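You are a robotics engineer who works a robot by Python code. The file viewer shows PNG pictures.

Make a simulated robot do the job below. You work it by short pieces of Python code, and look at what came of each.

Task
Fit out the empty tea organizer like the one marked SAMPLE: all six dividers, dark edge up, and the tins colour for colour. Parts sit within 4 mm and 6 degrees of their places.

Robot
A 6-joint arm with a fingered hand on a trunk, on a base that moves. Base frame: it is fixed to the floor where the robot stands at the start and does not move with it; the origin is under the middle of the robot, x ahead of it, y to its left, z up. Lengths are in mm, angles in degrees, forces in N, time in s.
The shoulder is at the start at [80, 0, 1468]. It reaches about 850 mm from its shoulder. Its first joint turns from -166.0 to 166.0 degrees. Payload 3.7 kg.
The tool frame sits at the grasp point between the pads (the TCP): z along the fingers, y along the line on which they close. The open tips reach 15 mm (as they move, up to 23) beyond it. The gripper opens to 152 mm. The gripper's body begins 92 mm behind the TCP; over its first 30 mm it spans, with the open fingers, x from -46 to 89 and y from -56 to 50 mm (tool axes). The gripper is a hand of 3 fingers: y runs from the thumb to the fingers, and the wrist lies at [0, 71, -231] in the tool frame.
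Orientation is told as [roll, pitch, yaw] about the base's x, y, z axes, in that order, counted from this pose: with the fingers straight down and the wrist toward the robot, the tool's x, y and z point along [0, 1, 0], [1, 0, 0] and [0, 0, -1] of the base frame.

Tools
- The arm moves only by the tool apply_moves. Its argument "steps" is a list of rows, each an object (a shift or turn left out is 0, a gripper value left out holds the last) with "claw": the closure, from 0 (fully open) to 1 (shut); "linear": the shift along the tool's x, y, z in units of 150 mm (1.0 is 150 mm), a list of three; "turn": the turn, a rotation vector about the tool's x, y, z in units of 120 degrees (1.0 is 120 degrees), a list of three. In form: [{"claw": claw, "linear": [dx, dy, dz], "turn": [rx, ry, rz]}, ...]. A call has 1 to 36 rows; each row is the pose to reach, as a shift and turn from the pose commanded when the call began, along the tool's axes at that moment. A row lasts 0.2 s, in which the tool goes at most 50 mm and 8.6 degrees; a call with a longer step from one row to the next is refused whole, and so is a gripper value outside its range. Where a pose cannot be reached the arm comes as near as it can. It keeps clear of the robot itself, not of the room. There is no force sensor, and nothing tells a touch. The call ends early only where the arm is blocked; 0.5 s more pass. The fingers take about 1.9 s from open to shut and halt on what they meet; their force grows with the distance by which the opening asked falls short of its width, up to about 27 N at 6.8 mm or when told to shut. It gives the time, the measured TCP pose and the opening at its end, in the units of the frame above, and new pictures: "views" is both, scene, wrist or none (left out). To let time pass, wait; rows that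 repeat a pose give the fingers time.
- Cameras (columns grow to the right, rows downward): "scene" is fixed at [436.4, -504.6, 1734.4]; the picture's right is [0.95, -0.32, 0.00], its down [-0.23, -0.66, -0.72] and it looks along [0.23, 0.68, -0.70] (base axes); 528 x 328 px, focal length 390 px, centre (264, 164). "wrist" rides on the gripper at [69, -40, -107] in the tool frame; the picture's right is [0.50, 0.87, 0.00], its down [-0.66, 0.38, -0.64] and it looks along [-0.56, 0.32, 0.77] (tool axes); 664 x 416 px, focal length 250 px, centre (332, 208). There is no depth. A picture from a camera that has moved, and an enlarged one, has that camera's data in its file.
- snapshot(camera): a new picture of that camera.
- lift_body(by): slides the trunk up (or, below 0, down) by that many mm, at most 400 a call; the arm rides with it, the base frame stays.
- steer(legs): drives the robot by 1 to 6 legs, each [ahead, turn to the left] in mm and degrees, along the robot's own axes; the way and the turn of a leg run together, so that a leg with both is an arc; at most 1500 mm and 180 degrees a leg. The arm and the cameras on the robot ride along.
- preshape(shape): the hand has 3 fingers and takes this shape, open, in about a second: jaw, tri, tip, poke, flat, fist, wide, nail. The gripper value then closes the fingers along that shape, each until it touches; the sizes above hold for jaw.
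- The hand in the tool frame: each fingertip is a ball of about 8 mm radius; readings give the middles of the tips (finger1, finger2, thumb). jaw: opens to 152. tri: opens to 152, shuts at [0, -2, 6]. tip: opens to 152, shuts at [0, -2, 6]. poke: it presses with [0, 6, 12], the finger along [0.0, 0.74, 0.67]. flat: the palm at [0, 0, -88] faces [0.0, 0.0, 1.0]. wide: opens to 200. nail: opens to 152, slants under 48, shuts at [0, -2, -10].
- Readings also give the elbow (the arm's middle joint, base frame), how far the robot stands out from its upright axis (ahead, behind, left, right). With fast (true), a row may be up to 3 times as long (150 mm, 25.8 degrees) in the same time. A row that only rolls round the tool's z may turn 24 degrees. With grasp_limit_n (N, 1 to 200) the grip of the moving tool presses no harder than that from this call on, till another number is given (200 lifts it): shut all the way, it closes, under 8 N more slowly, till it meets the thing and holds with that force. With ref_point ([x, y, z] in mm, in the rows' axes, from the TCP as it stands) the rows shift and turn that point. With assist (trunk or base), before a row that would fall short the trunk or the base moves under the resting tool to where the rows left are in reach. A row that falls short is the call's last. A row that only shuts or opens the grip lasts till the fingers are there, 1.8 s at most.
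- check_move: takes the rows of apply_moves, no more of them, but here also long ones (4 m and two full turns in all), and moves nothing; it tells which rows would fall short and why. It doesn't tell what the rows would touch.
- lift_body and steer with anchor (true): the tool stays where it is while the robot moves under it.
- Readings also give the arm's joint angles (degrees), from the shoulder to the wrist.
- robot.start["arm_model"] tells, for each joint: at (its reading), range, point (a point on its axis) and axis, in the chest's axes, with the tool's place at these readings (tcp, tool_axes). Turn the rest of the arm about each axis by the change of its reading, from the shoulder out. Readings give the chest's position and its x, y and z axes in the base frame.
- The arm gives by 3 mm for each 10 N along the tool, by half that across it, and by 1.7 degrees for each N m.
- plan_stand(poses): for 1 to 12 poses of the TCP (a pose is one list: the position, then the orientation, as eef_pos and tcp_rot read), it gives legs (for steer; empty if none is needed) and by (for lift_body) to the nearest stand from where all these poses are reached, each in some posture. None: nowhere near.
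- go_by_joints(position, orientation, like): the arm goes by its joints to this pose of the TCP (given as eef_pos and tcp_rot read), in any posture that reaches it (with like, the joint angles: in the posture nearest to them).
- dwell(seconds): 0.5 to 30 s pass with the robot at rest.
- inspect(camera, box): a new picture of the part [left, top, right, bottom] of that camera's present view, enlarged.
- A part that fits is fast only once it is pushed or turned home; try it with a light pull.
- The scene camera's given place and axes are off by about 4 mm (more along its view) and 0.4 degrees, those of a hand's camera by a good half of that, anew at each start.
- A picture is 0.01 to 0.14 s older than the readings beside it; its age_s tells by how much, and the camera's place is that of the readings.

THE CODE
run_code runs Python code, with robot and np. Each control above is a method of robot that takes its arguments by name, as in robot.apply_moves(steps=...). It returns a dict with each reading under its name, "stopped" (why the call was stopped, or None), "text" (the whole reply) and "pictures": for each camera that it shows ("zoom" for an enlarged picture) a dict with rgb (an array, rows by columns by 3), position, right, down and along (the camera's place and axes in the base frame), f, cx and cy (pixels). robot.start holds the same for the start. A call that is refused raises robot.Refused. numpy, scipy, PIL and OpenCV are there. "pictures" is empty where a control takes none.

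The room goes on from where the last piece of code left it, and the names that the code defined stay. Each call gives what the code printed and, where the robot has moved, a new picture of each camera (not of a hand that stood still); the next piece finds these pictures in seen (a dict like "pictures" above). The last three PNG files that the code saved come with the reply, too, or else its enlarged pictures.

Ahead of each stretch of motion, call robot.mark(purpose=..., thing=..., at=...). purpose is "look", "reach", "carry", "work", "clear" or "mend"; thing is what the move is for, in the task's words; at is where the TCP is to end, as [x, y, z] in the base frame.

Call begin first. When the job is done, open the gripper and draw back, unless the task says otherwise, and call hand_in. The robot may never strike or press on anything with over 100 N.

Request:
begin()

```text
The code runs in /workdir/runs/start0.
clock: 0.0
eef_pos: [330.4, -0.2, 798.6]
tcp_rot: [-0.1, 0.0, 0.0]
gripper_width: 151.9
shape: jaw
fingertips: [[73.7, 42.3, 5.8], [-72.8, 42.0, 6.2], [0.3, -84.2, 6.1]]
joint angles: [0.0, 7.3, 0.0, 66.8, 0.0, -114.1, 0.0]
elbow: [159.5, -1.0, 1136.4]
trunk travel left (down, up): [-829.0, 11.0]
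robot x, y, heading: [-1.5, 1.3, 0.2]
stands out: [451.0, 268.0, 304.0, 304.0]
chest position: [-0.1, -1.3, 1468.2]
chest axes: [[1.0, 0.0, 0.0], [0.0, 1.0, 0.0], [0.0, 0.0, 1.0]]
at 0 s; pictures: scene, wrist
```

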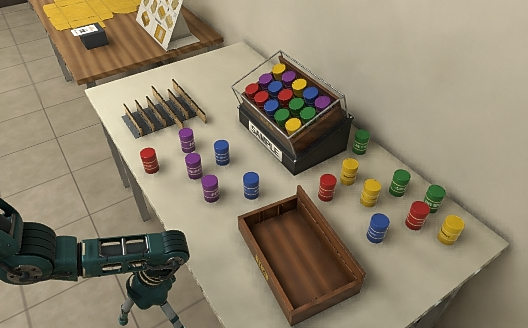

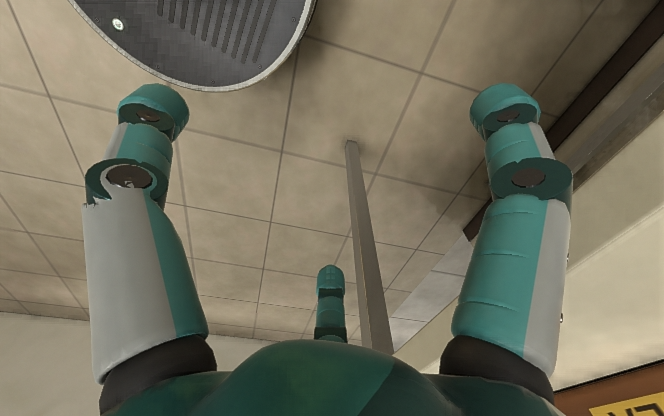

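```python
import json
print({k:v for k,v in robot.start.items() if k not in('pictures',)})
for k,p in robot.start['pictures'].items():
    print(k,{a:b for a,b in p.items() if a!='rgb'})
from PIL import Image
def save(p,name,s=1):
    im=Image.fromarray(np.asarray(p['rgb']).astype(np.uint8))
    if s!=1: im=im.resize((int(im.width*s),int(im.height*s)),Image.LANCZOS)
    im.save(name)
Z={}
for n,b in dict(sample=[225,45,365,180],div=[110,70,220,145],box=[228,178,378,328]).items():
    r=robot.inspect(camera='scene',box=b)
    Z[n]=r['pictures']['zoom']
    print(n,{a:b for a,b in Z[n].items() if a!='rgb'},Z[n]['rgb'].shape)
    save(Z[n],n+'.png')
```

```text
{'stopped': None, 'text': 'clock: 0.0\neef_pos: [330.4, -0.2, 798.6]\ntcp_rot: [-0.1, 0.0, 0.0]\ngripper_width: 151.9\nshape: jaw\nfingertips: [[73.7, 42.3, 5.8], [-72.8, 42.0, 6.2], [0.3, -84.2, 6.1]]\njoint angles: [0.0, 7.3, 0.0, 66.8, 0.0, -114.1, 0.0]\nelbow: [159.5, -1.0, 1136.4]\ntrunk travel left (down, up): [-829.0, 11.0]\nrobot x, y, heading: [-1.5, 1.3, 0.2]\nstands out: [451.0, 268.0, 304.0, 304.0]\nchest position: [-0.1, -1.3, 1468.2]\nchest axes: [[1.0, 0.0, 0.0], [0.0, 1.0, 0.0], [0.0, 0.0, 1.0]]', 'clock': 0.0, 'eef_pos': [330.4, -0.2, 798.6], 'tcp_rot': [-0.1, 0.0, 0.0], 'gripper_width': 151.9, 'shape': 'jaw', 'fingertips': [[73.7, 42.3, 5.8], [-72.8, 42.0, 6.2], [0.3, -84.2, 6.1]], 'joint angles': [0.0, 7.3, 0.0, 66.8, 0.0, -114.1, 0.0], 'elbow': [159.5, -1.0, 1136.4], 'trunk travel left (down, up)': [-829.0, 11.0], 'robot x, y, heading': [-1.5, 1.3, 0.2], 'stands out': [451.0, 268.0, 304.0, 304.0], 'chest position': [-0.1, -1.3, 1468.2], 'chest axes': [[1.0, 0.0, 0.0], [0.0, 1.0, 0.0], [0.0, 0.0, 1.0]], 'arm_model': {'at': [0.04, 7.31, 0.0, 66.83, 0.0, -114.11, -0.02], 'range': [[-164.0, 164.0], [-66.0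, 124.0], [0.0, 0.0], [2.0, 147.0], [-164.0, 164.0], [-115.0, 55.0], [-172.0, 172.0]], 'point': [[80.0, 0.0, 98.3], [80.0, 0.0, 0.1], [93.0, 0.0, -101.5], [158.2, -0.1, -334.0], [229.2, -0.1, -390.6], [400.3, -0.2, -439.3], [355.4, -0.2, -492.9]], 'axis': [[0.0, 0.0, -1.0], [-0.0007, -1.0, 0.0], [0.0, 0.0, 0.0], [-0.0007, -1.0, 0.0], [0.9619, -0.0007, -0.2733], [-0.0007, -1.0, 0.0], [-0.6424, 0.0004, -0.7663]], 'slides': [False, False, False, False, False, False, False], 'tcp': [329.7, -0.2, -669.9], 'tool_axes': [[0.0004, 1.0, 0.0002], [1.0, -0.0004, 0.0004], [0.0004, 0.0002, -1.0]]}}
scene {'position': array([ 436.4, -504.6, 1734.4]), 'right': array([ 0.9466, -0.3225,  0.    ]), 'down': array([-0.2252, -0.6609, -0.7159]), 'along': array([ 0.2309,  0.6777, -0.6982]), 'f': 390.3, 'cx': 264.0, 'cy': 164.0, 'age_s': 0.049}
wrist {'position': array([289.3,  69.3, 904. ]), 'right': array([8.660e-01, 4.999e-01, 3.000e-04]), 'down': array([ 0.3824, -0.6629,  0.6437]), 'along': array([ 0.3219, -0.5574, -0.7653]), 'f': 249.8, 'cx': 332.0, 'cy': 208.0, 'age_s': 0.053}
sample {'position': array([ 436.4, -504.6, 1734.4]), 'right': array([ 0.9466, -0.3225,  0.    ]), 'down': array([-0.2252, -0.6609, -0.7159]), 'along': array([ 0.2309,  0.6777, -0.6982]), 'f': 948.2, 'cx': 188.7, 'cy': 289.1, 'age_s': 0.049} (328, 528, 3)
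div {'position': array([ 436.4, -504.6, 1734.4]), 'right': array([ 0.9466, -0.3225,  0.    ]), 'down': array([-0.2252, -0.6609, -0.7159]), 'along': array([ 0.2309,  0.6777, -0.6982]), 'f': 1706.8, 'cx': 697.0, 'cy': 411.1, 'age_s': 0.049} (328, 528, 3)
box {'position': array([ 436.4, -504.6, 1734.4]), 'right': array([ 0.9466, -0.3225,  0.    ]), 'down': array([-0.2252, -0.6609, -0.7159]), 'along': array([ 0.2309,  0.6777, -0.6982]), 'f': 853.4, 'cx': 178.7, 'cy': -30.6, 'age_s': 0.049} (328, 528, 3)
at 0 s; pictures: sample.png, div.png, box.png
```

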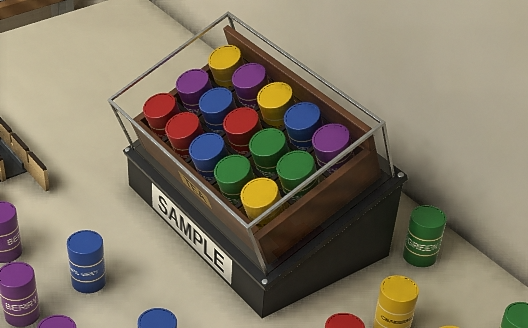

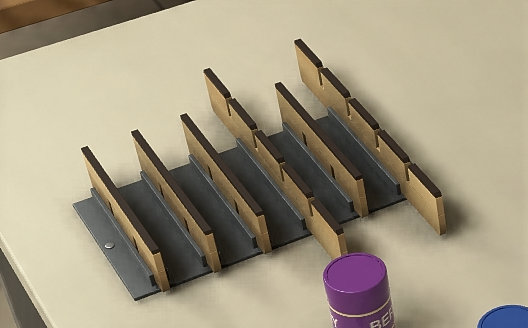

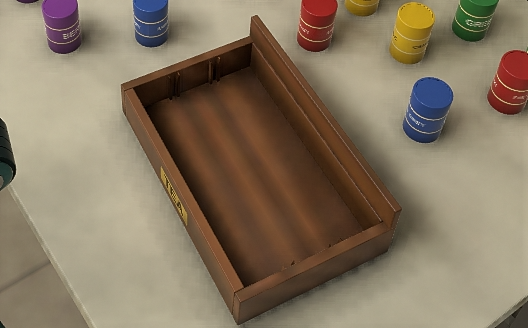

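```python
import cv2
S=robot.start['pictures']['scene']
def mosaic(cam='scene',x0=60,y0=30,x1=528,y1=328,k=6,W=528,H=328):
    # returns stitched image at k x
    w=W//k; h=H/k
    out=np.zeros((H*k,W*k,3),np.uint8)
    return out
r=robot.inspect(camera='scene',box=[100,70,188,124])
z=r['pictures']['zoom'];print({a:b for a,b in z.items() if a!='rgb'},z['rgb'].shape)
r=robot.inspect(camera='scene',box=[88,55,176,110])
z=r['pictures']['zoom'];print({a:b for a,b in z.items() if a!='rgb'},z['rgb'].shape)
print(r['text'])
```

```text
{'position': array([ 436.4, -504.6, 1734.4]), 'right': array([ 0.9466, -0.3225,  0.    ]), 'down': array([-0.2252, -0.6609, -0.7159]), 'along': array([ 0.2309,  0.6777, -0.6982]), 'f': 2341.6, 'cx': 984.0, 'cy': 566.0, 'age_s': 0.049} (328, 528, 3)
{'position': array([ 436.4, -504.6, 1734.4]), 'right': array([ 0.9466, -0.3225,  0.    ]), 'down': array([-0.2252, -0.6609, -0.7159]), 'along': array([ 0.2309,  0.6777, -0.6982]), 'f': 2327.4, 'cx': 1051.2, 'cy': 650.0, 'age_s': 0.049} (328, 528, 3)
5.96 times; it has an f, cx and cy of its own
at 0 s; pictures: 005_zoom.png, 006_zoom.png
```

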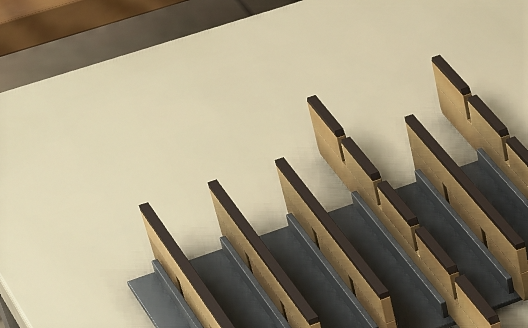

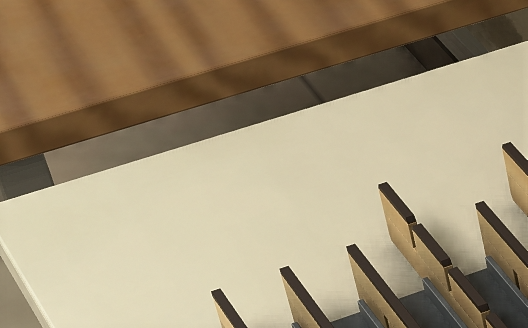

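```python
def mosaic(x0=80,y0=30,x1=528,y1=328,k=6):
    big=np.zeros((328*k,528*k,3),np.float32); wt=np.zeros((328*k,528*k),np.float32)
    xs=list(range(x0,x1-88,80))+[x1-88]; ys=list(range(y0,y1-54,48))+[y1-54]
    for y in ys:
        for x in xs:
            z=robot.inspect(camera='scene',box=[x,y,x+88,y+54])['pictures']['zoom']
            s=S['f']*k/z['f']
            # pixel centres: continuous coordinates u=(i+0.5)
            M=np.array([[s,0,k*S['cx']-s*z['cx']+0.5*s-0.5],[0,s,k*S['cy']-s*z['cy']+0.5*s-0.5]])
            im=cv2.warpAffine(z['rgb'].astype(np.float32),M,(528*k,328*k),flags=cv2.INTER_LINEAR)
            m=np.ones(z['rgb'].shape[:2],np.float32); m[:2]=0;m[-2:]=0;m[:,:2]=0;m[:,-2:]=0
            m=cv2.warpAffine(m,M,(528*k,328*k),flags=cv2.INTER_NEAREST)
            big+=im*m[...,None]; wt+=m
    big=(big/np.maximum(wt,1e-6)[...,None]).clip(0,255).astype(np.uint8)
    P=dict(S); P['rgb']=big; P['f']=S['f']*k; P['cx']=S['cx']*k; P['cy']=S['cy']*k
    return P
M0=mosaic()
def crop(P,box,name,s=1,grid=0):
    im=Image.fromarray(P['rgb']).crop(box)
    if s!=1: im=im.resize((int(im.width*s),int(im.height*s)),Image.BICUBIC)
    if grid:
        from PIL import ImageDraw
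        d=ImageDraw.Draw(im)
        for x in range((box[0]//grid+1)*grid,box[2],grid):
            d.line([((x-box[0])*s,0),((x-box[0])*s,8)],fill=(255,0,0)); d.text(((x-box[0])*s+2,8),str(x),fill=(255,0,0))
        for y in range((box[1]//grid+1)*grid,box[3],grid):
            d.line([(0,(y-box[1])*s),(8,(y-box[1])*s)],fill=(255,0,0)); d.text((10,(y-box[1])*s-5),str(y),fill=(255,0,0))
    im.save(name)
crop(M0,(1340,260,2200,1100),'a.png',1.3,100)
crop(M0,(1380,1080,2240,1968),'b.png',1.3,100)
crop(M0,(700,440,1300,860),'c.png',2,50)
```

```text
at 0 s; pictures: a.png, b.png, c.png
```

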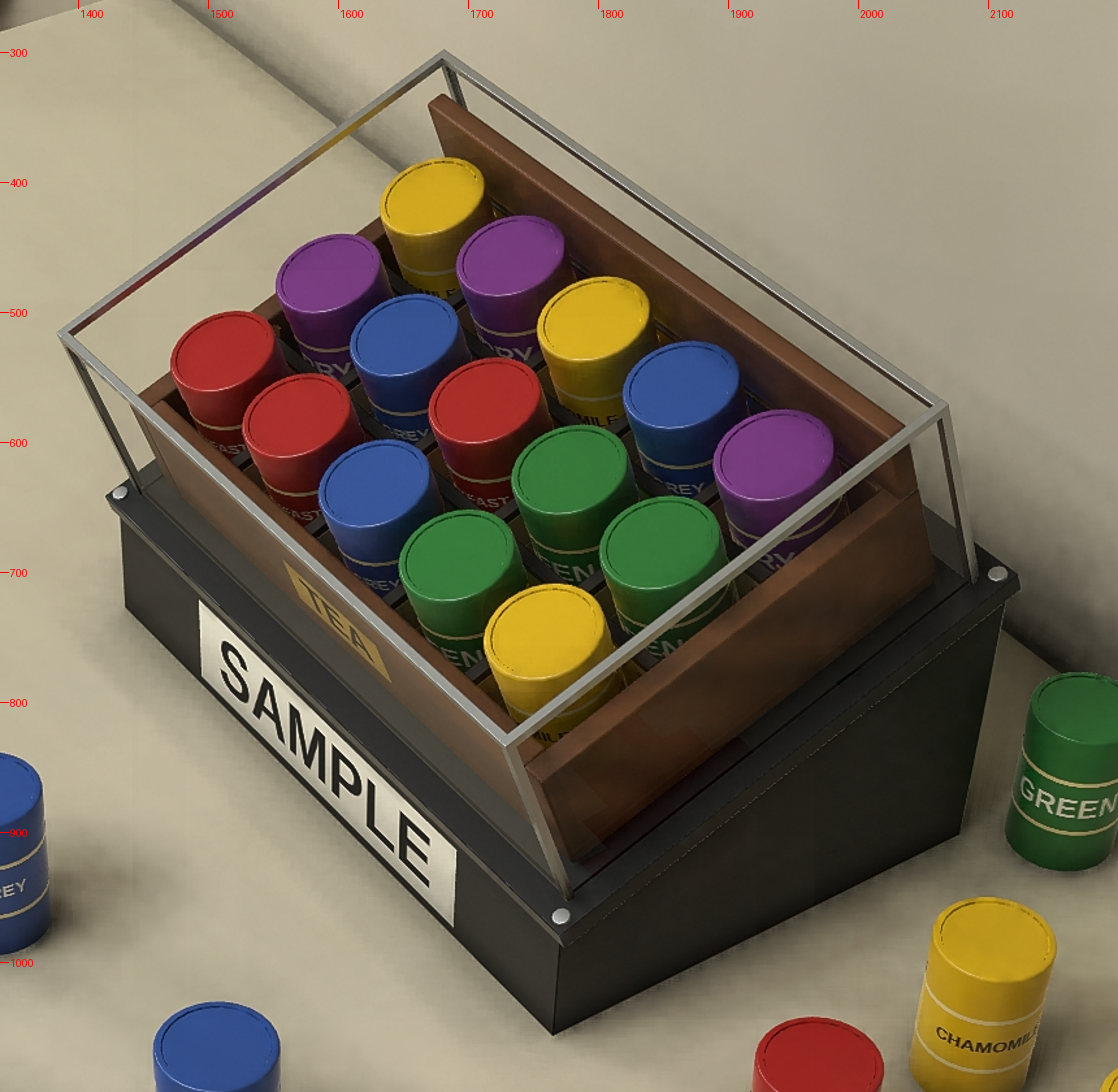

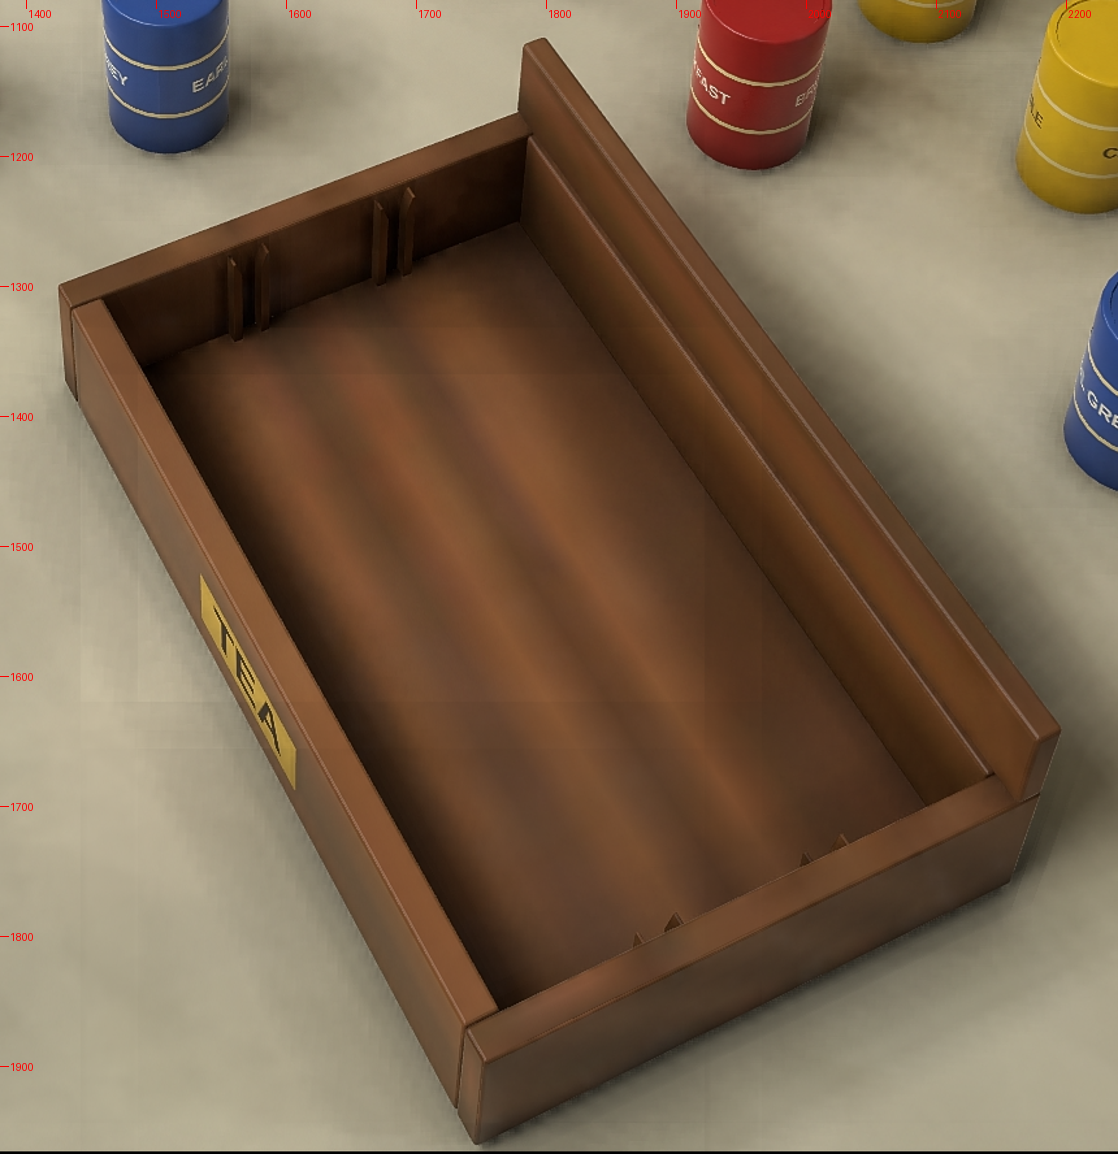

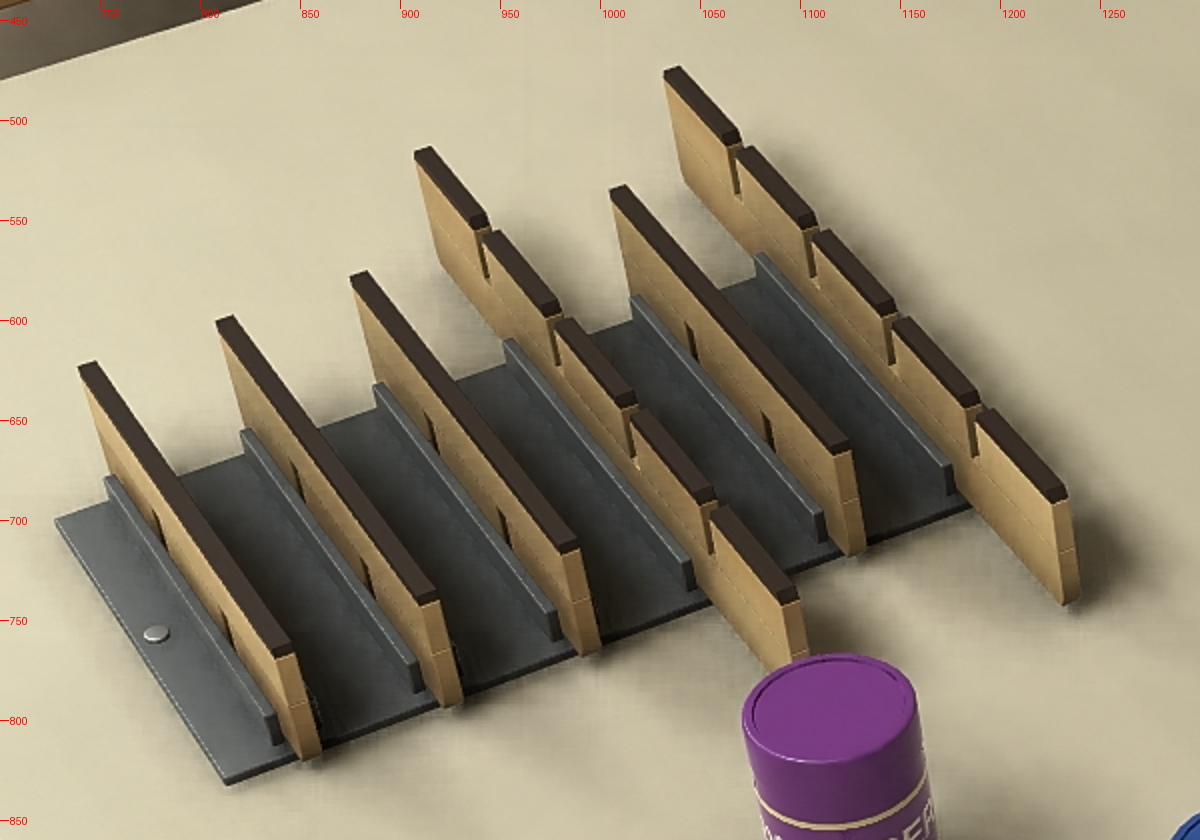

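```python
crop(M0,(480,180,3168,1968),'a.png',0.55,200)
crop(M0,(480,480,1100,1500),'b.png',1,100)
```

```text
at 0 s; pictures: a.png, b.png
```

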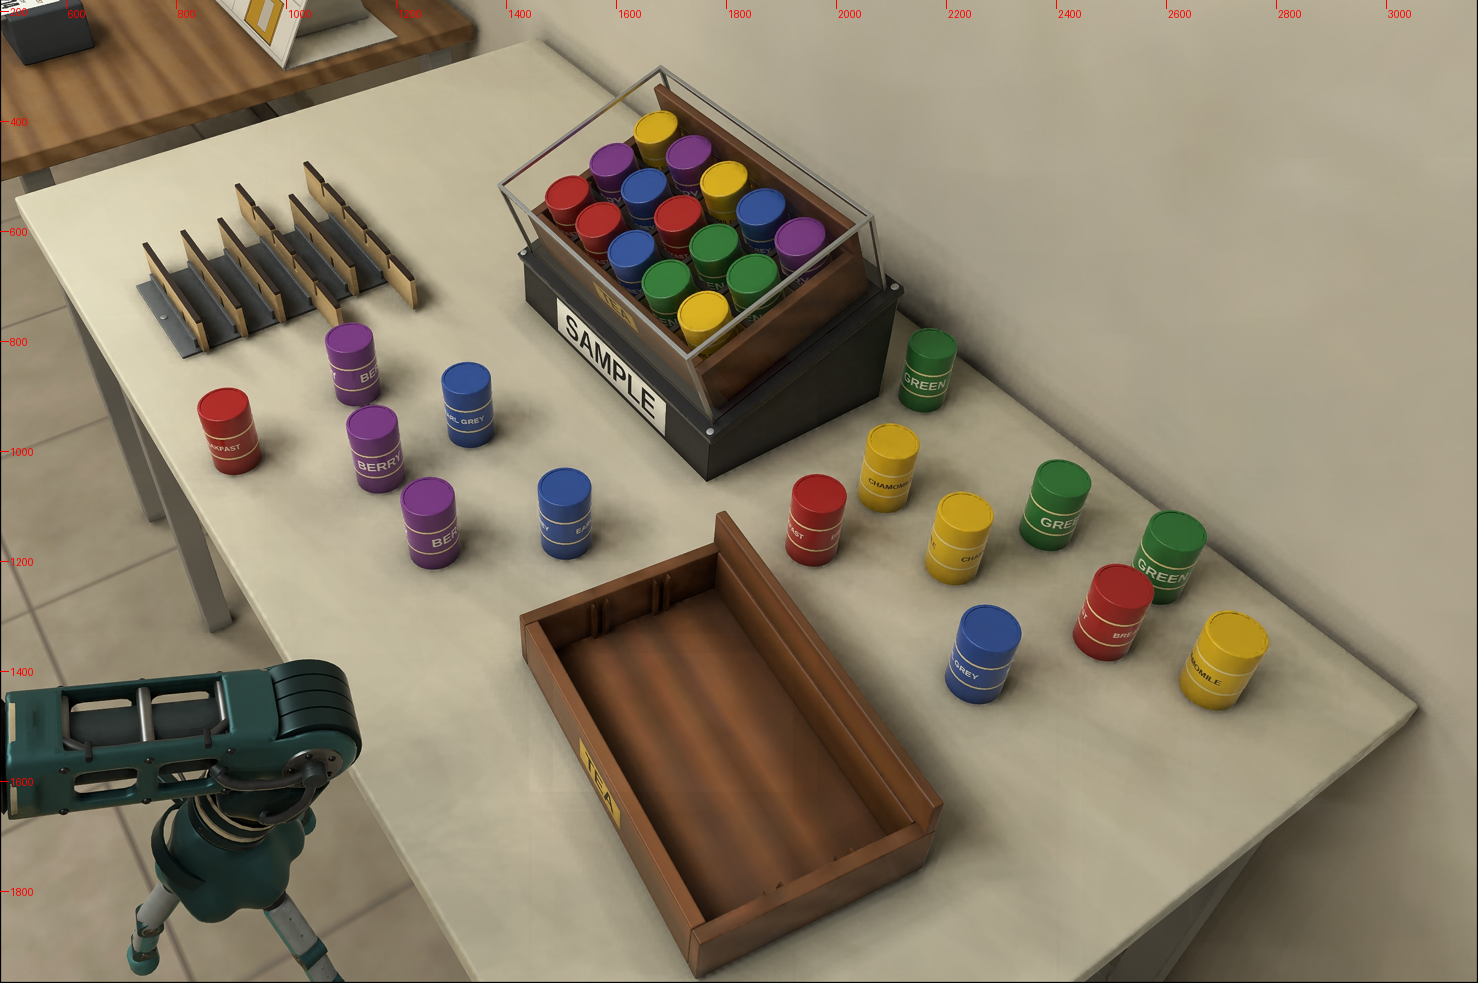

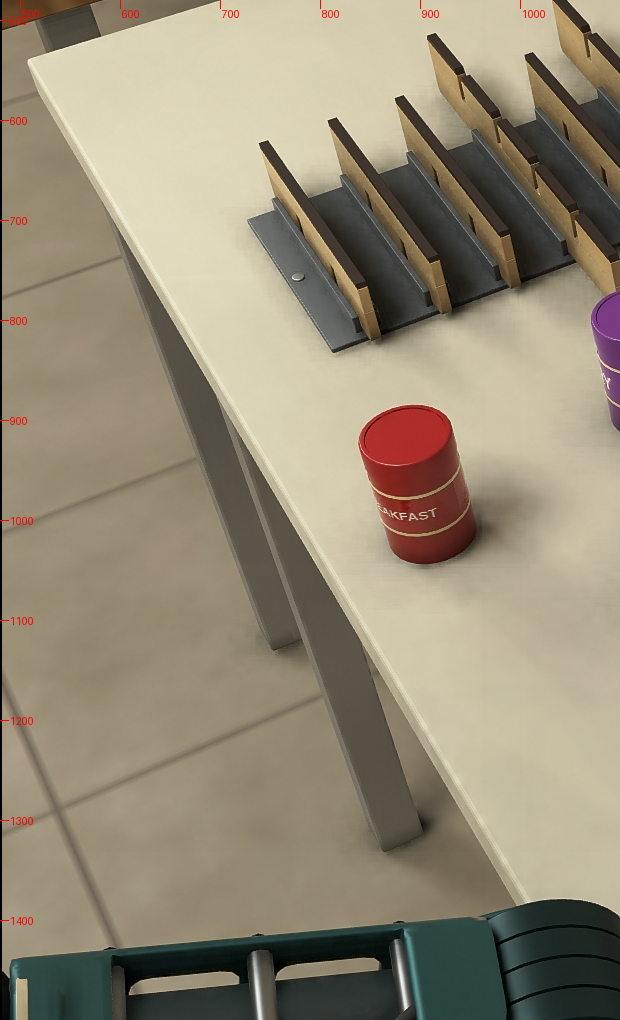

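```python
def ray(P,u,v):
    d=np.array(P['along'])+(u-P['cx'])/P['f']*np.array(P['right'])+(v-P['cy'])/P['f']*np.array(P['down'])
    return np.array(P['position'],float),d/np.linalg.norm(d)
def onz(P,u,v,z):
    o,d=ray(P,u,v); return o+d*(z-o[2])/d[2]
def proj(P,X):
    X=np.asarray(X,float)-np.array(P['position']); w=X@np.array(P['along'])
    return np.stack([P['cx']+P['f']*(X@np.array(P['right']))/w,P['cy']+P['f']*(X@np.array(P['down']))/w],-1)
def tri(*rays):
    A=np.zeros((3,3));b=np.zeros(3)
    for o,d in rays:
        Q=np.eye(3)-np.outer(d,d);A+=Q;b+=Q@o
    X=np.linalg.solve(A,b)
    return X,[float(np.linalg.norm(np.cross(X-o,d))) for o,d in rays]
print(onz(M0,865,1332,0),onz(M0,753,1130,0))
for z in (750,800,850,900): print(z,onz(M0,508,540,z),onz(M0,3058,1462,z),onz(M0,1440,250,z))
W0=robot.inspect(camera='wrist',box=[530,330,664,416])['pictures']['zoom']
print({a:b for a,b in W0.items() if a!='rgb'},W0['rgb'].shape)
crop(W0,(0,0,664,416),'a.png',2,50)
crop(M0,(1480,1480,1660,1720),'b.png',4,20)
```

```text
[ 2.35496120e+02  9.58014813e+02 -2.27373675e-13] [ 158.44574674 1248.72143977    0.        ]
750 [ 154.0273884 1160.1155785  750.       ] [1346.67766992 -108.4180507   750.        ] [ 941.83766708 1374.9757068   750.        ]
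800 [ 168.36975998 1075.56074416  800.        ] [1300.44251805 -128.54106722  800.        ] [ 916.16529472 1279.50761929  800.        ]
850 [182.71213155 991.00590982 850.        ] [1254.20736619 -148.66408374  850.        ] [ 890.49292236 1184.03953179  850.        ]
900 [197.05450313 906.45107548 900.        ] [1207.97221432 -168.78710027  900.        ] [ 864.82055    1088.57144428  900.        ]
{'position': array([289.3,  69.3, 904. ]), 'right': array([8.660e-01, 4.999e-01, 3.000e-04]), 'down': array([ 0.3824, -0.6629,  0.6437]), 'along': array([ 0.3219, -0.5574, -0.7653]), 'f': 1208.5, 'cx': -942.0, 'cy': -590.1, 'age_s': 0.053} (416, 664, 3)
at 0 s; pictures: a.png, b.png
```

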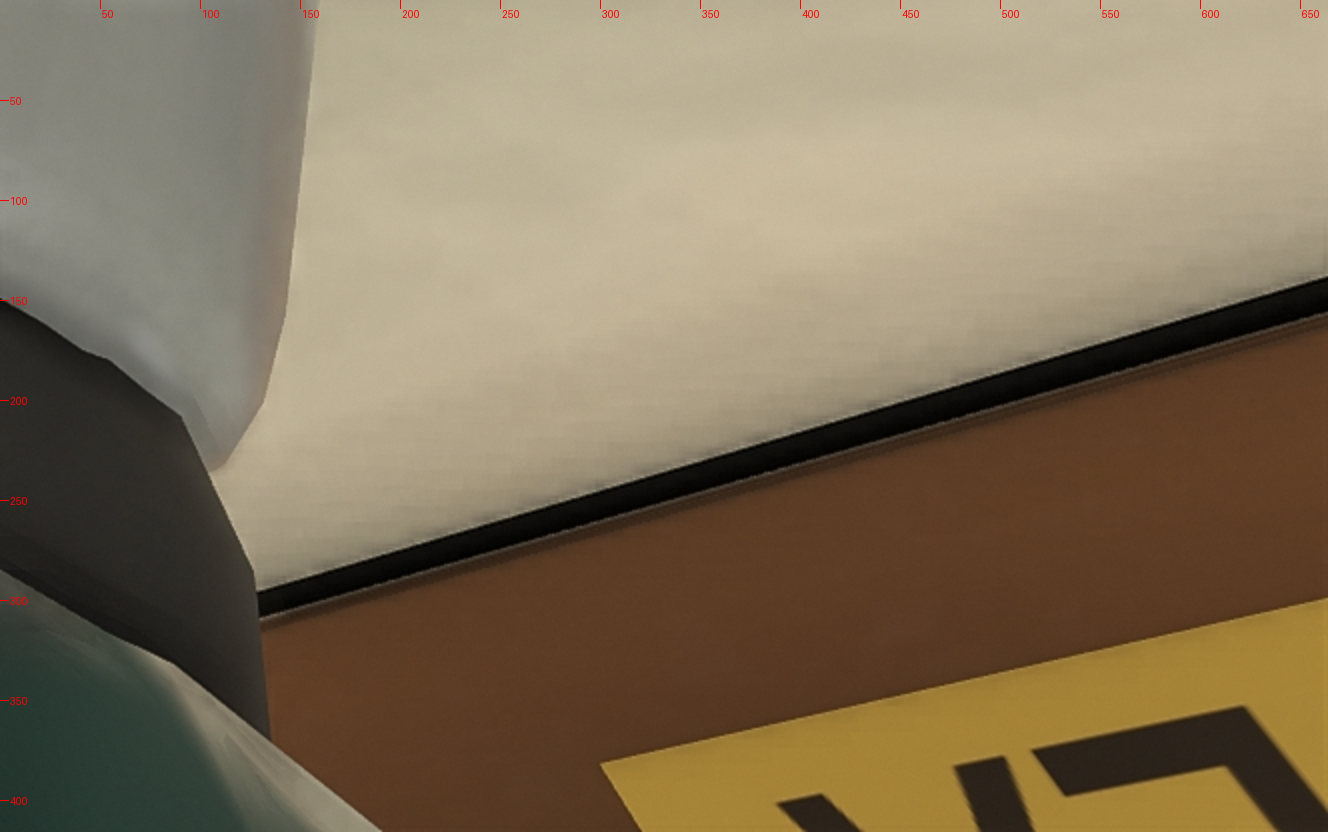

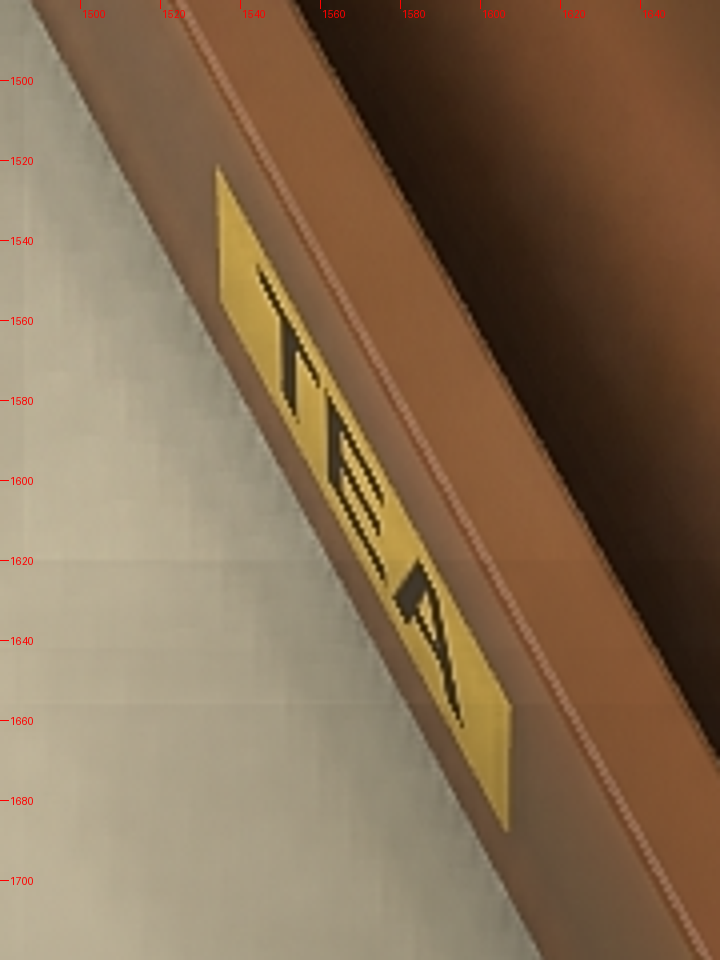

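```python
X,e=tri(ray(W0,300,382),ray(M0,1607,1688));print(X,e)
# box front bottom edge in wrist: intersect with vertical plane through label
A=onz(M0,1535,1555,X[2]);print(A, np.linalg.norm(A-X))
dirn=(A-X)/np.linalg.norm(A-X); n=np.array([dirn[1],-dirn[0],0])
def onplane(P,u,v,p0,n):
    o,d=ray(P,u,v); return o+d*((p0-o)@n)/(d@n)
for uv in [(130,296),(660,139),(130,310),(660,157),(660,299)]: print(uv,onplane(W0,*uv,X,n))
print(onplane(M0,1607,1656,X,n),onplane(M0,1534,1521,X,n))
```

```text
[601.84631247 -47.76557607 854.0795182 ] [1.7042369129521586, 1.7042369129520123]
[593.93626881  23.2357647  854.0795182 ] 71.44059897675828
(130, 296) [604.16212022 -68.55249742 836.67058059]
(660, 139) [594.69969724  16.38315497 836.37689211]
(130, 310) [604.31614735 -69.93506029 838.56323256]
(660, 157) [594.88049466  14.76029928 838.2797794 ]
(660, 299) [596.27268481   2.26386165 852.93253773]
[601.83969031 -47.70613494 882.92453177] [593.92562817  23.33127611 880.29216609]
at 0 s; pictures: none, as the robot has not moved
```

```python
crop(M0,(1410,1090,1830,1420),'a.png',3.2,20)
crop(M0,(1700,1610,2220,1968),'b.png',2.8,20)
```

```text
at 0 s; pictures: a.png, b.png
```

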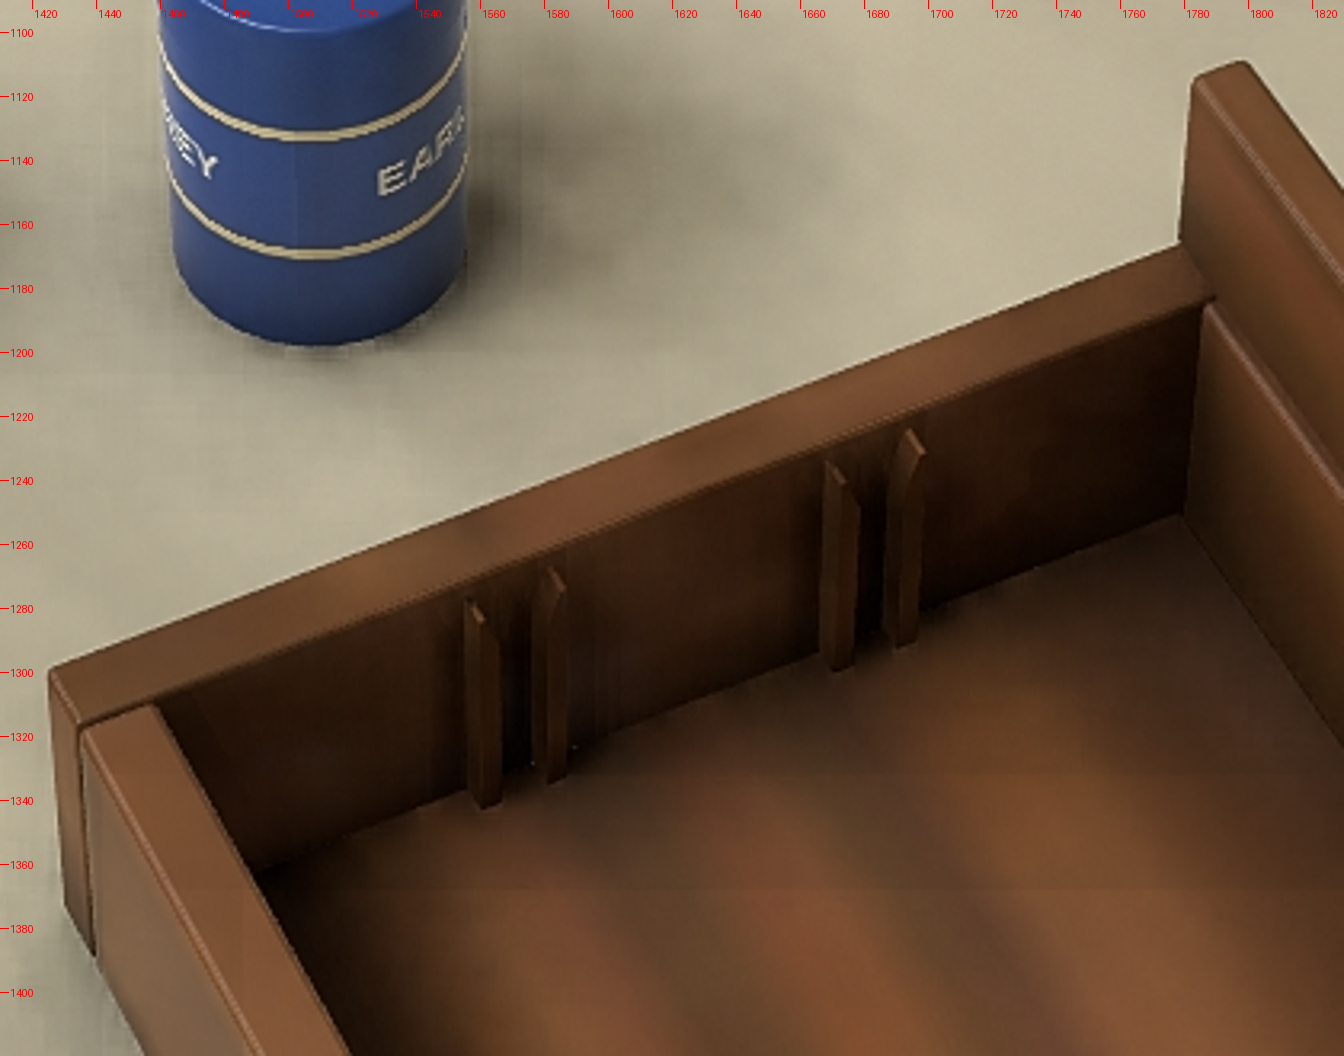

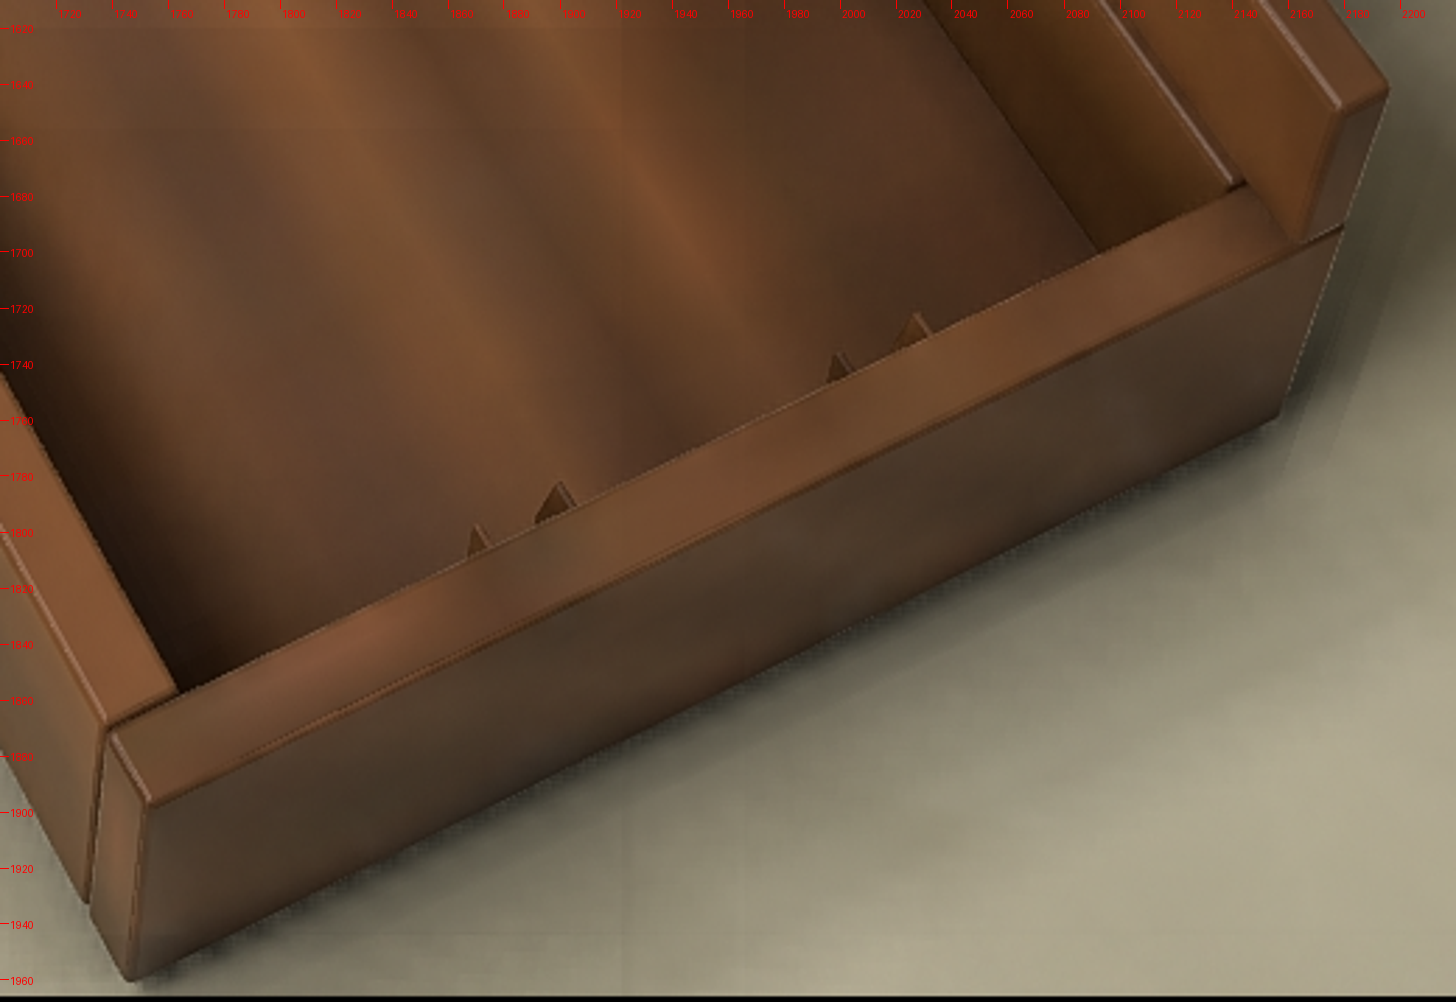

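```python
np.set_printoptions(precision=1,suppress=True,linewidth=160)
def vert(P,bot,top,z0):
    B=onz(P,*bot,z0); o,d=ray(P,*top)
    t=((B-o)[:2]@d[:2])/(d[:2]@d[:2]); T=o+t*d
    return B,T
a=lambda x,y:(1410+x/3.2,1090+y/3.2)
b=lambda x,y:(1700+x/2.8,1610+y/2.8)
ZT=836.5
print('FL',vert(M0,a(65,905),a(47,668),ZT+2))
print('FR',vert(M0,b(130,983),b(148,805),ZT+2))
print('BR',vert(M0,b(1279,416),b(1344,226),ZT+2),vert(M0,b(1279,416),b(1390,88),ZT+2))
for zt in (898,):
  for n,uv in dict(oFL=a(47,668),oFR=b(148,805),oBR=b(1344,226),iFL=a(157,704),iBL=a(1203,303),iFR=b(180,692),iBR=b(1228,190)).items(): print(n,onz(M0,*uv,zt))
print('floor BL',vert(M0,a(1183,513),a(1203,303),846))
```

```text
FL (array([580.5, 141.4, 838.5]), array([580.5, 141.4, 894.2]))
FR (array([ 618.5, -163.5,  838.5]), array([ 618.2, -163.3,  893.4]))
BR (array([ 808.1, -140.3,  838.5]), array([ 808. , -140.1,  893.3])) (array([ 808.1, -140.3,  838.5]), array([ 807.7, -139.9,  930.3]))
oFL [579.8 138.5 898. ]
oFR [ 617.2 -165.2  898. ]
oBR [ 805.9 -142.2  898. ]
iFL [592.6 127.4 898. ]
iBL [759.3 148.7 898. ]
iFR [ 626.9 -152.4  898. ]
iBR [ 793.2 -132.   898. ]
floor BL (array([760.5, 151.3, 846. ]), array([760.6, 151.3, 894.7]))
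at 0 s; pictures: none, as the robot has not moved
```

```python
crop(M0,(715,560,1015,850),'a.png',4.5,20)
crop(M0,(890,460,1260,800),'b.png',4,20)
```

```text
at 0 s; pictures: a.png, b.png
```

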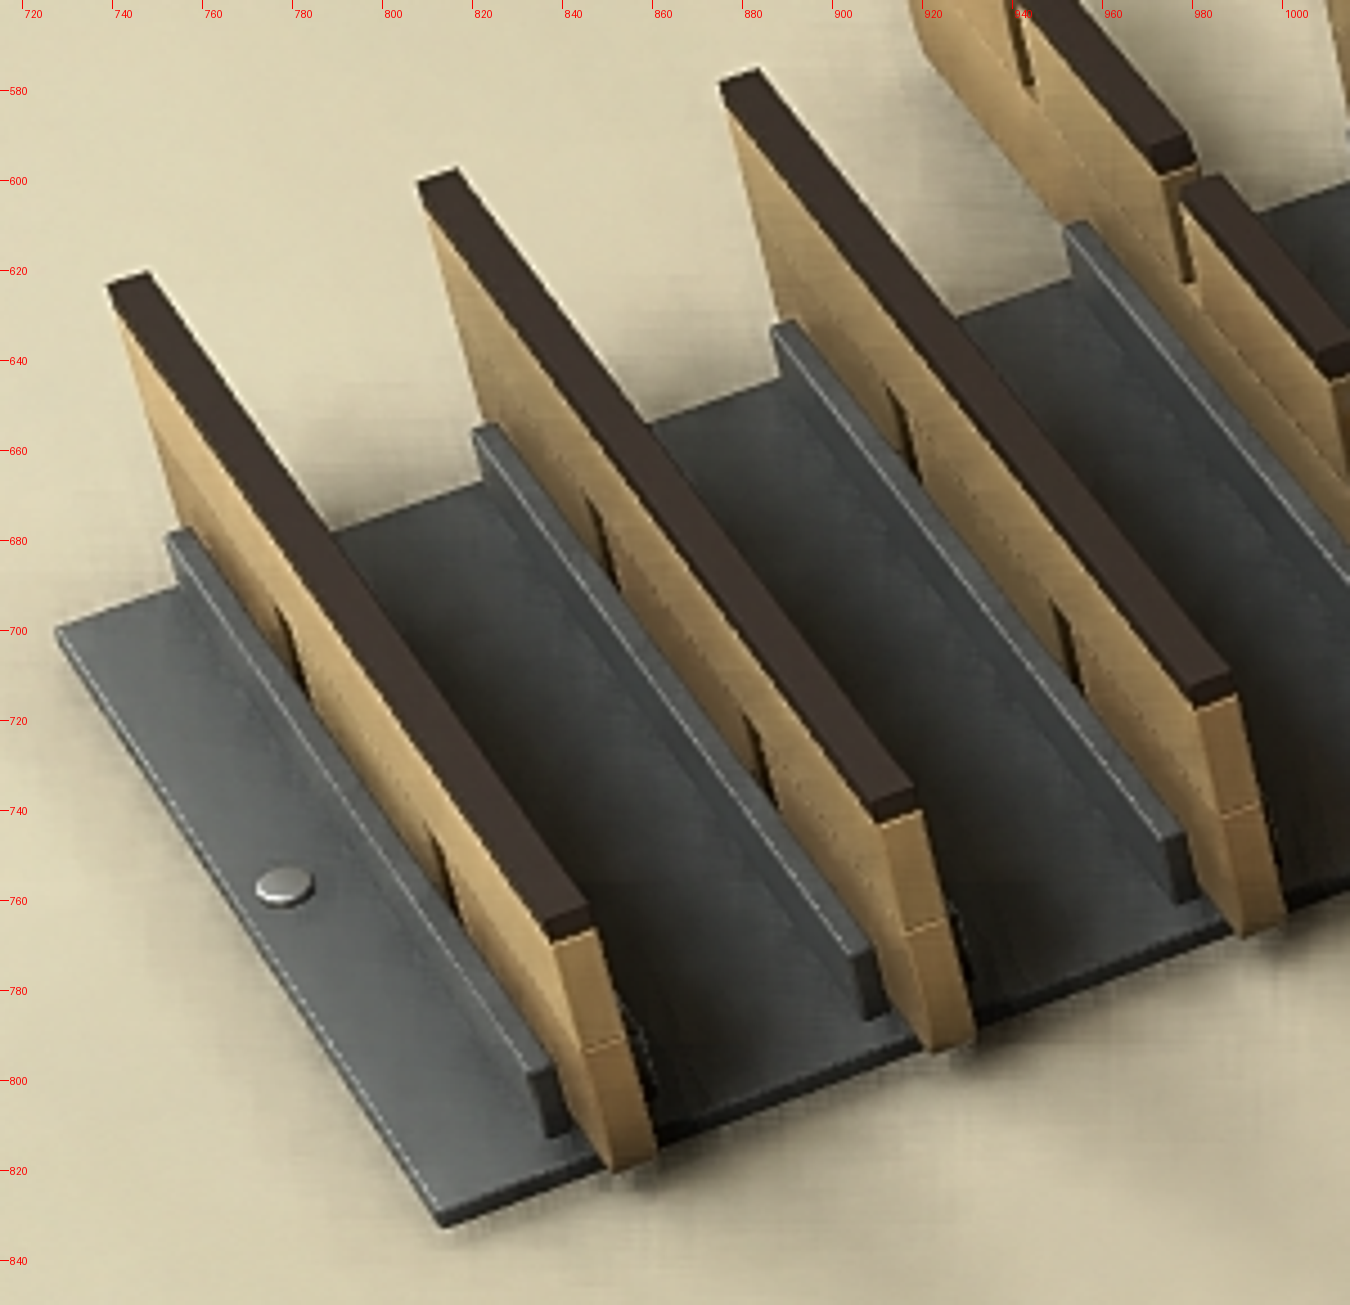

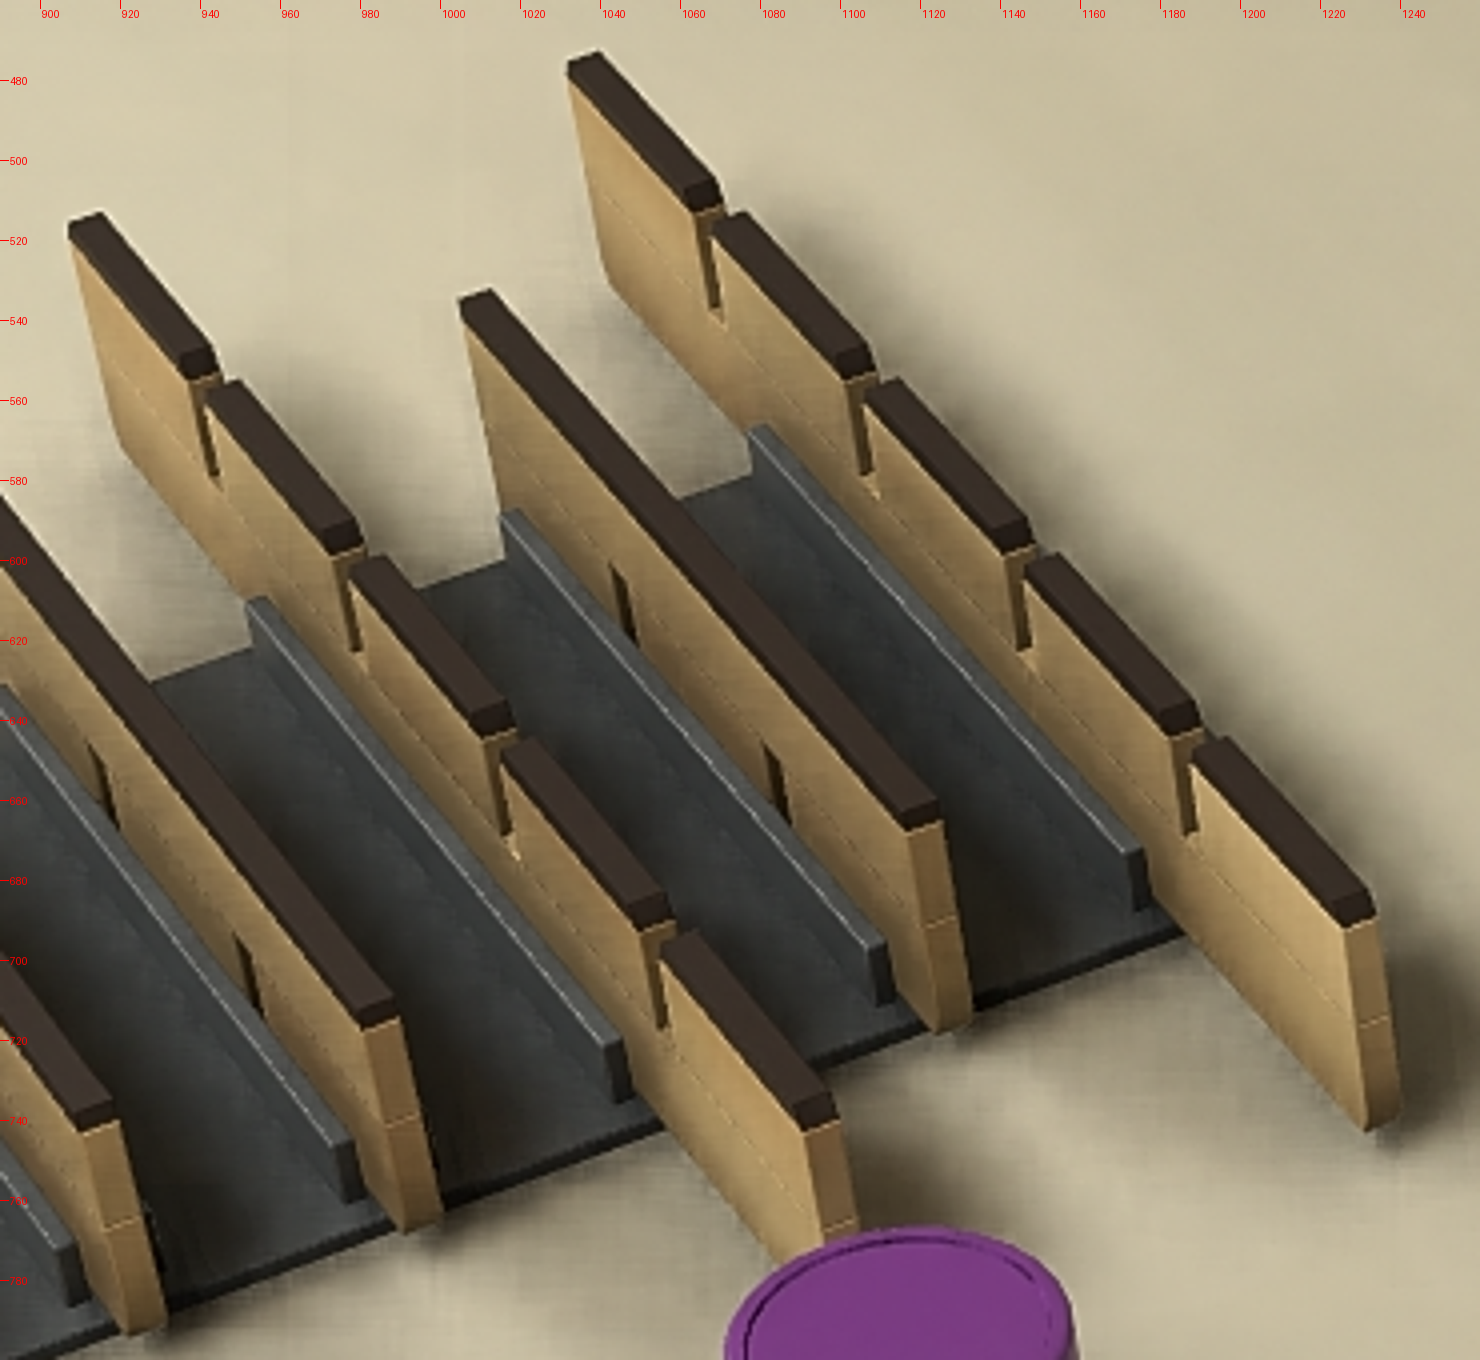

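```python
c=lambda x,y:(715+x/4.5,560+y/4.5)
d=lambda x,y:(890+x/4,460+y/4)
print('plate',onz(M0,*c(443,1228),ZT),vert(M0,c(443,1228),c(440,1212),ZT),onz(M0,*c(55,628),ZT+3))
print('rail',vert(M0,c(543,1137),c(527,1075),ZT+3))
print('s1',vert(M0,c(612,1172),c(540,918),ZT+3))
print('L2',vert(M0,d(1366,1131),d(1336,899),ZT+3))
tops=dict(s1=[c(107,286),c(148,271),c(540,918),c(584,903)],s2=[c(417,181),c(457,168),c(868,799),c(912,785)],
 s3=[c(720,81),c(758,68),c(1187,683),c(1230,668)],L1=[d(68,224),d(102,212),d(794,1103),d(831,1090)],
 s4=[d(458,299),d(490,288),d(897,805),d(934,793)],L2=[d(567,62),d(599,51),d(1336,899),d(1369,887)])
ZD=883
for k,v in tops.items():
    p=np.array([onz(M0,*q,ZD) for q in v]); A=p[:2].mean(0);B=p[2:].mean(0)
    print(k,'c',(A+B)/2,'len',np.linalg.norm(A-B).round(1),'th',np.linalg.norm(p[0]-p[1]).round(1),np.linalg.norm(p[2]-p[3]).round(1),'ang',np.degrees(np.arctan2(-(A-B)[0],(A-B)[1])).round(2))
zt=894
for n,uv in dict(oFL=a(47,668),oFR=b(148,805),oBR=b(1344,226),iFL=a(157,704),iBL=a(1203,303),iFR=b(180,692),iBR=b(1228,190)).items(): print(n,onz(M0,*uv,zt))
for q in [(483,810),(503,803),(551,785),(567,778),(835,672),(856,665),(898,649),(918,642)]: print(q,onz(M0,*a(*q),845.5))
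print(vert(M0,a(483,810),a(482,619),845.5),vert(M0,a(918,642),a(926,452),845.5))
```

```text
plate [345.5 633.6 836.5] (array([345.5, 633.6, 836.5]), array([345.7, 633.6, 839.2])) [307.5 777.9 839.5]
rail (array([360. , 644.3, 839.5]), array([360.3, 644.3, 850. ]))
s1 (array([367.8, 634.1, 839.5]), array([367.9, 634.1, 882.1]))
L2 (array([596.4, 633.8, 839.5]), array([596.5, 633.7, 883.6]))
s1 c [349.9 713.4 883. ] len 165.3 th 5.9 5.8 ang 14.65
s2 c [392.7 724.8 883. ] len 165.6 th 5.8 5.9 ang 14.68
s3 c [435.5 736.  883. ] len 165.3 th 5.7 6.0 ang 14.75
L1 c [478.2 746.8 883. ] len 278.0 th 6.0 5.8 ang 14.81
s4 c [520.6 759.1 883. ] len 164.4 th 5.6 6.0 ang 14.83
L2 c [563.6 769.5 883. ] len 277.9 th 5.9 5.5 ang 14.87
oFL [580.5 141.6 894. ]
oFR [ 618.1 -163.6  894. ]
oBR [ 807.6 -140.4  894. ]
iFL [593.4 130.4 894. ]
iBL [760.8 151.8 894. ]
iFR [ 627.8 -150.7  894. ]
iBR [ 794.9 -130.2  894. ]
(483, 810) [642.2 133.  845.5]
(503, 803) [645.4 133.2 845.5]
(551, 785) [653.1 134.1 845.5]
(567, 778) [655.7 134.5 845.5]
(835, 672) [700.  140.2 845.5]
(856, 665) [703.4 140.4 845.5]
(898, 649) [710.4 141.2 845.5]
(918, 642) [713.7 141.5 845.5]
(array([642.2, 133. , 845.5]), array([642.3, 132.9, 890.2])) (array([713.7, 141.5, 845.5]), array([713.4, 141.6, 889.8]))
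at 0 s; pictures: none, as the robot has not moved
```

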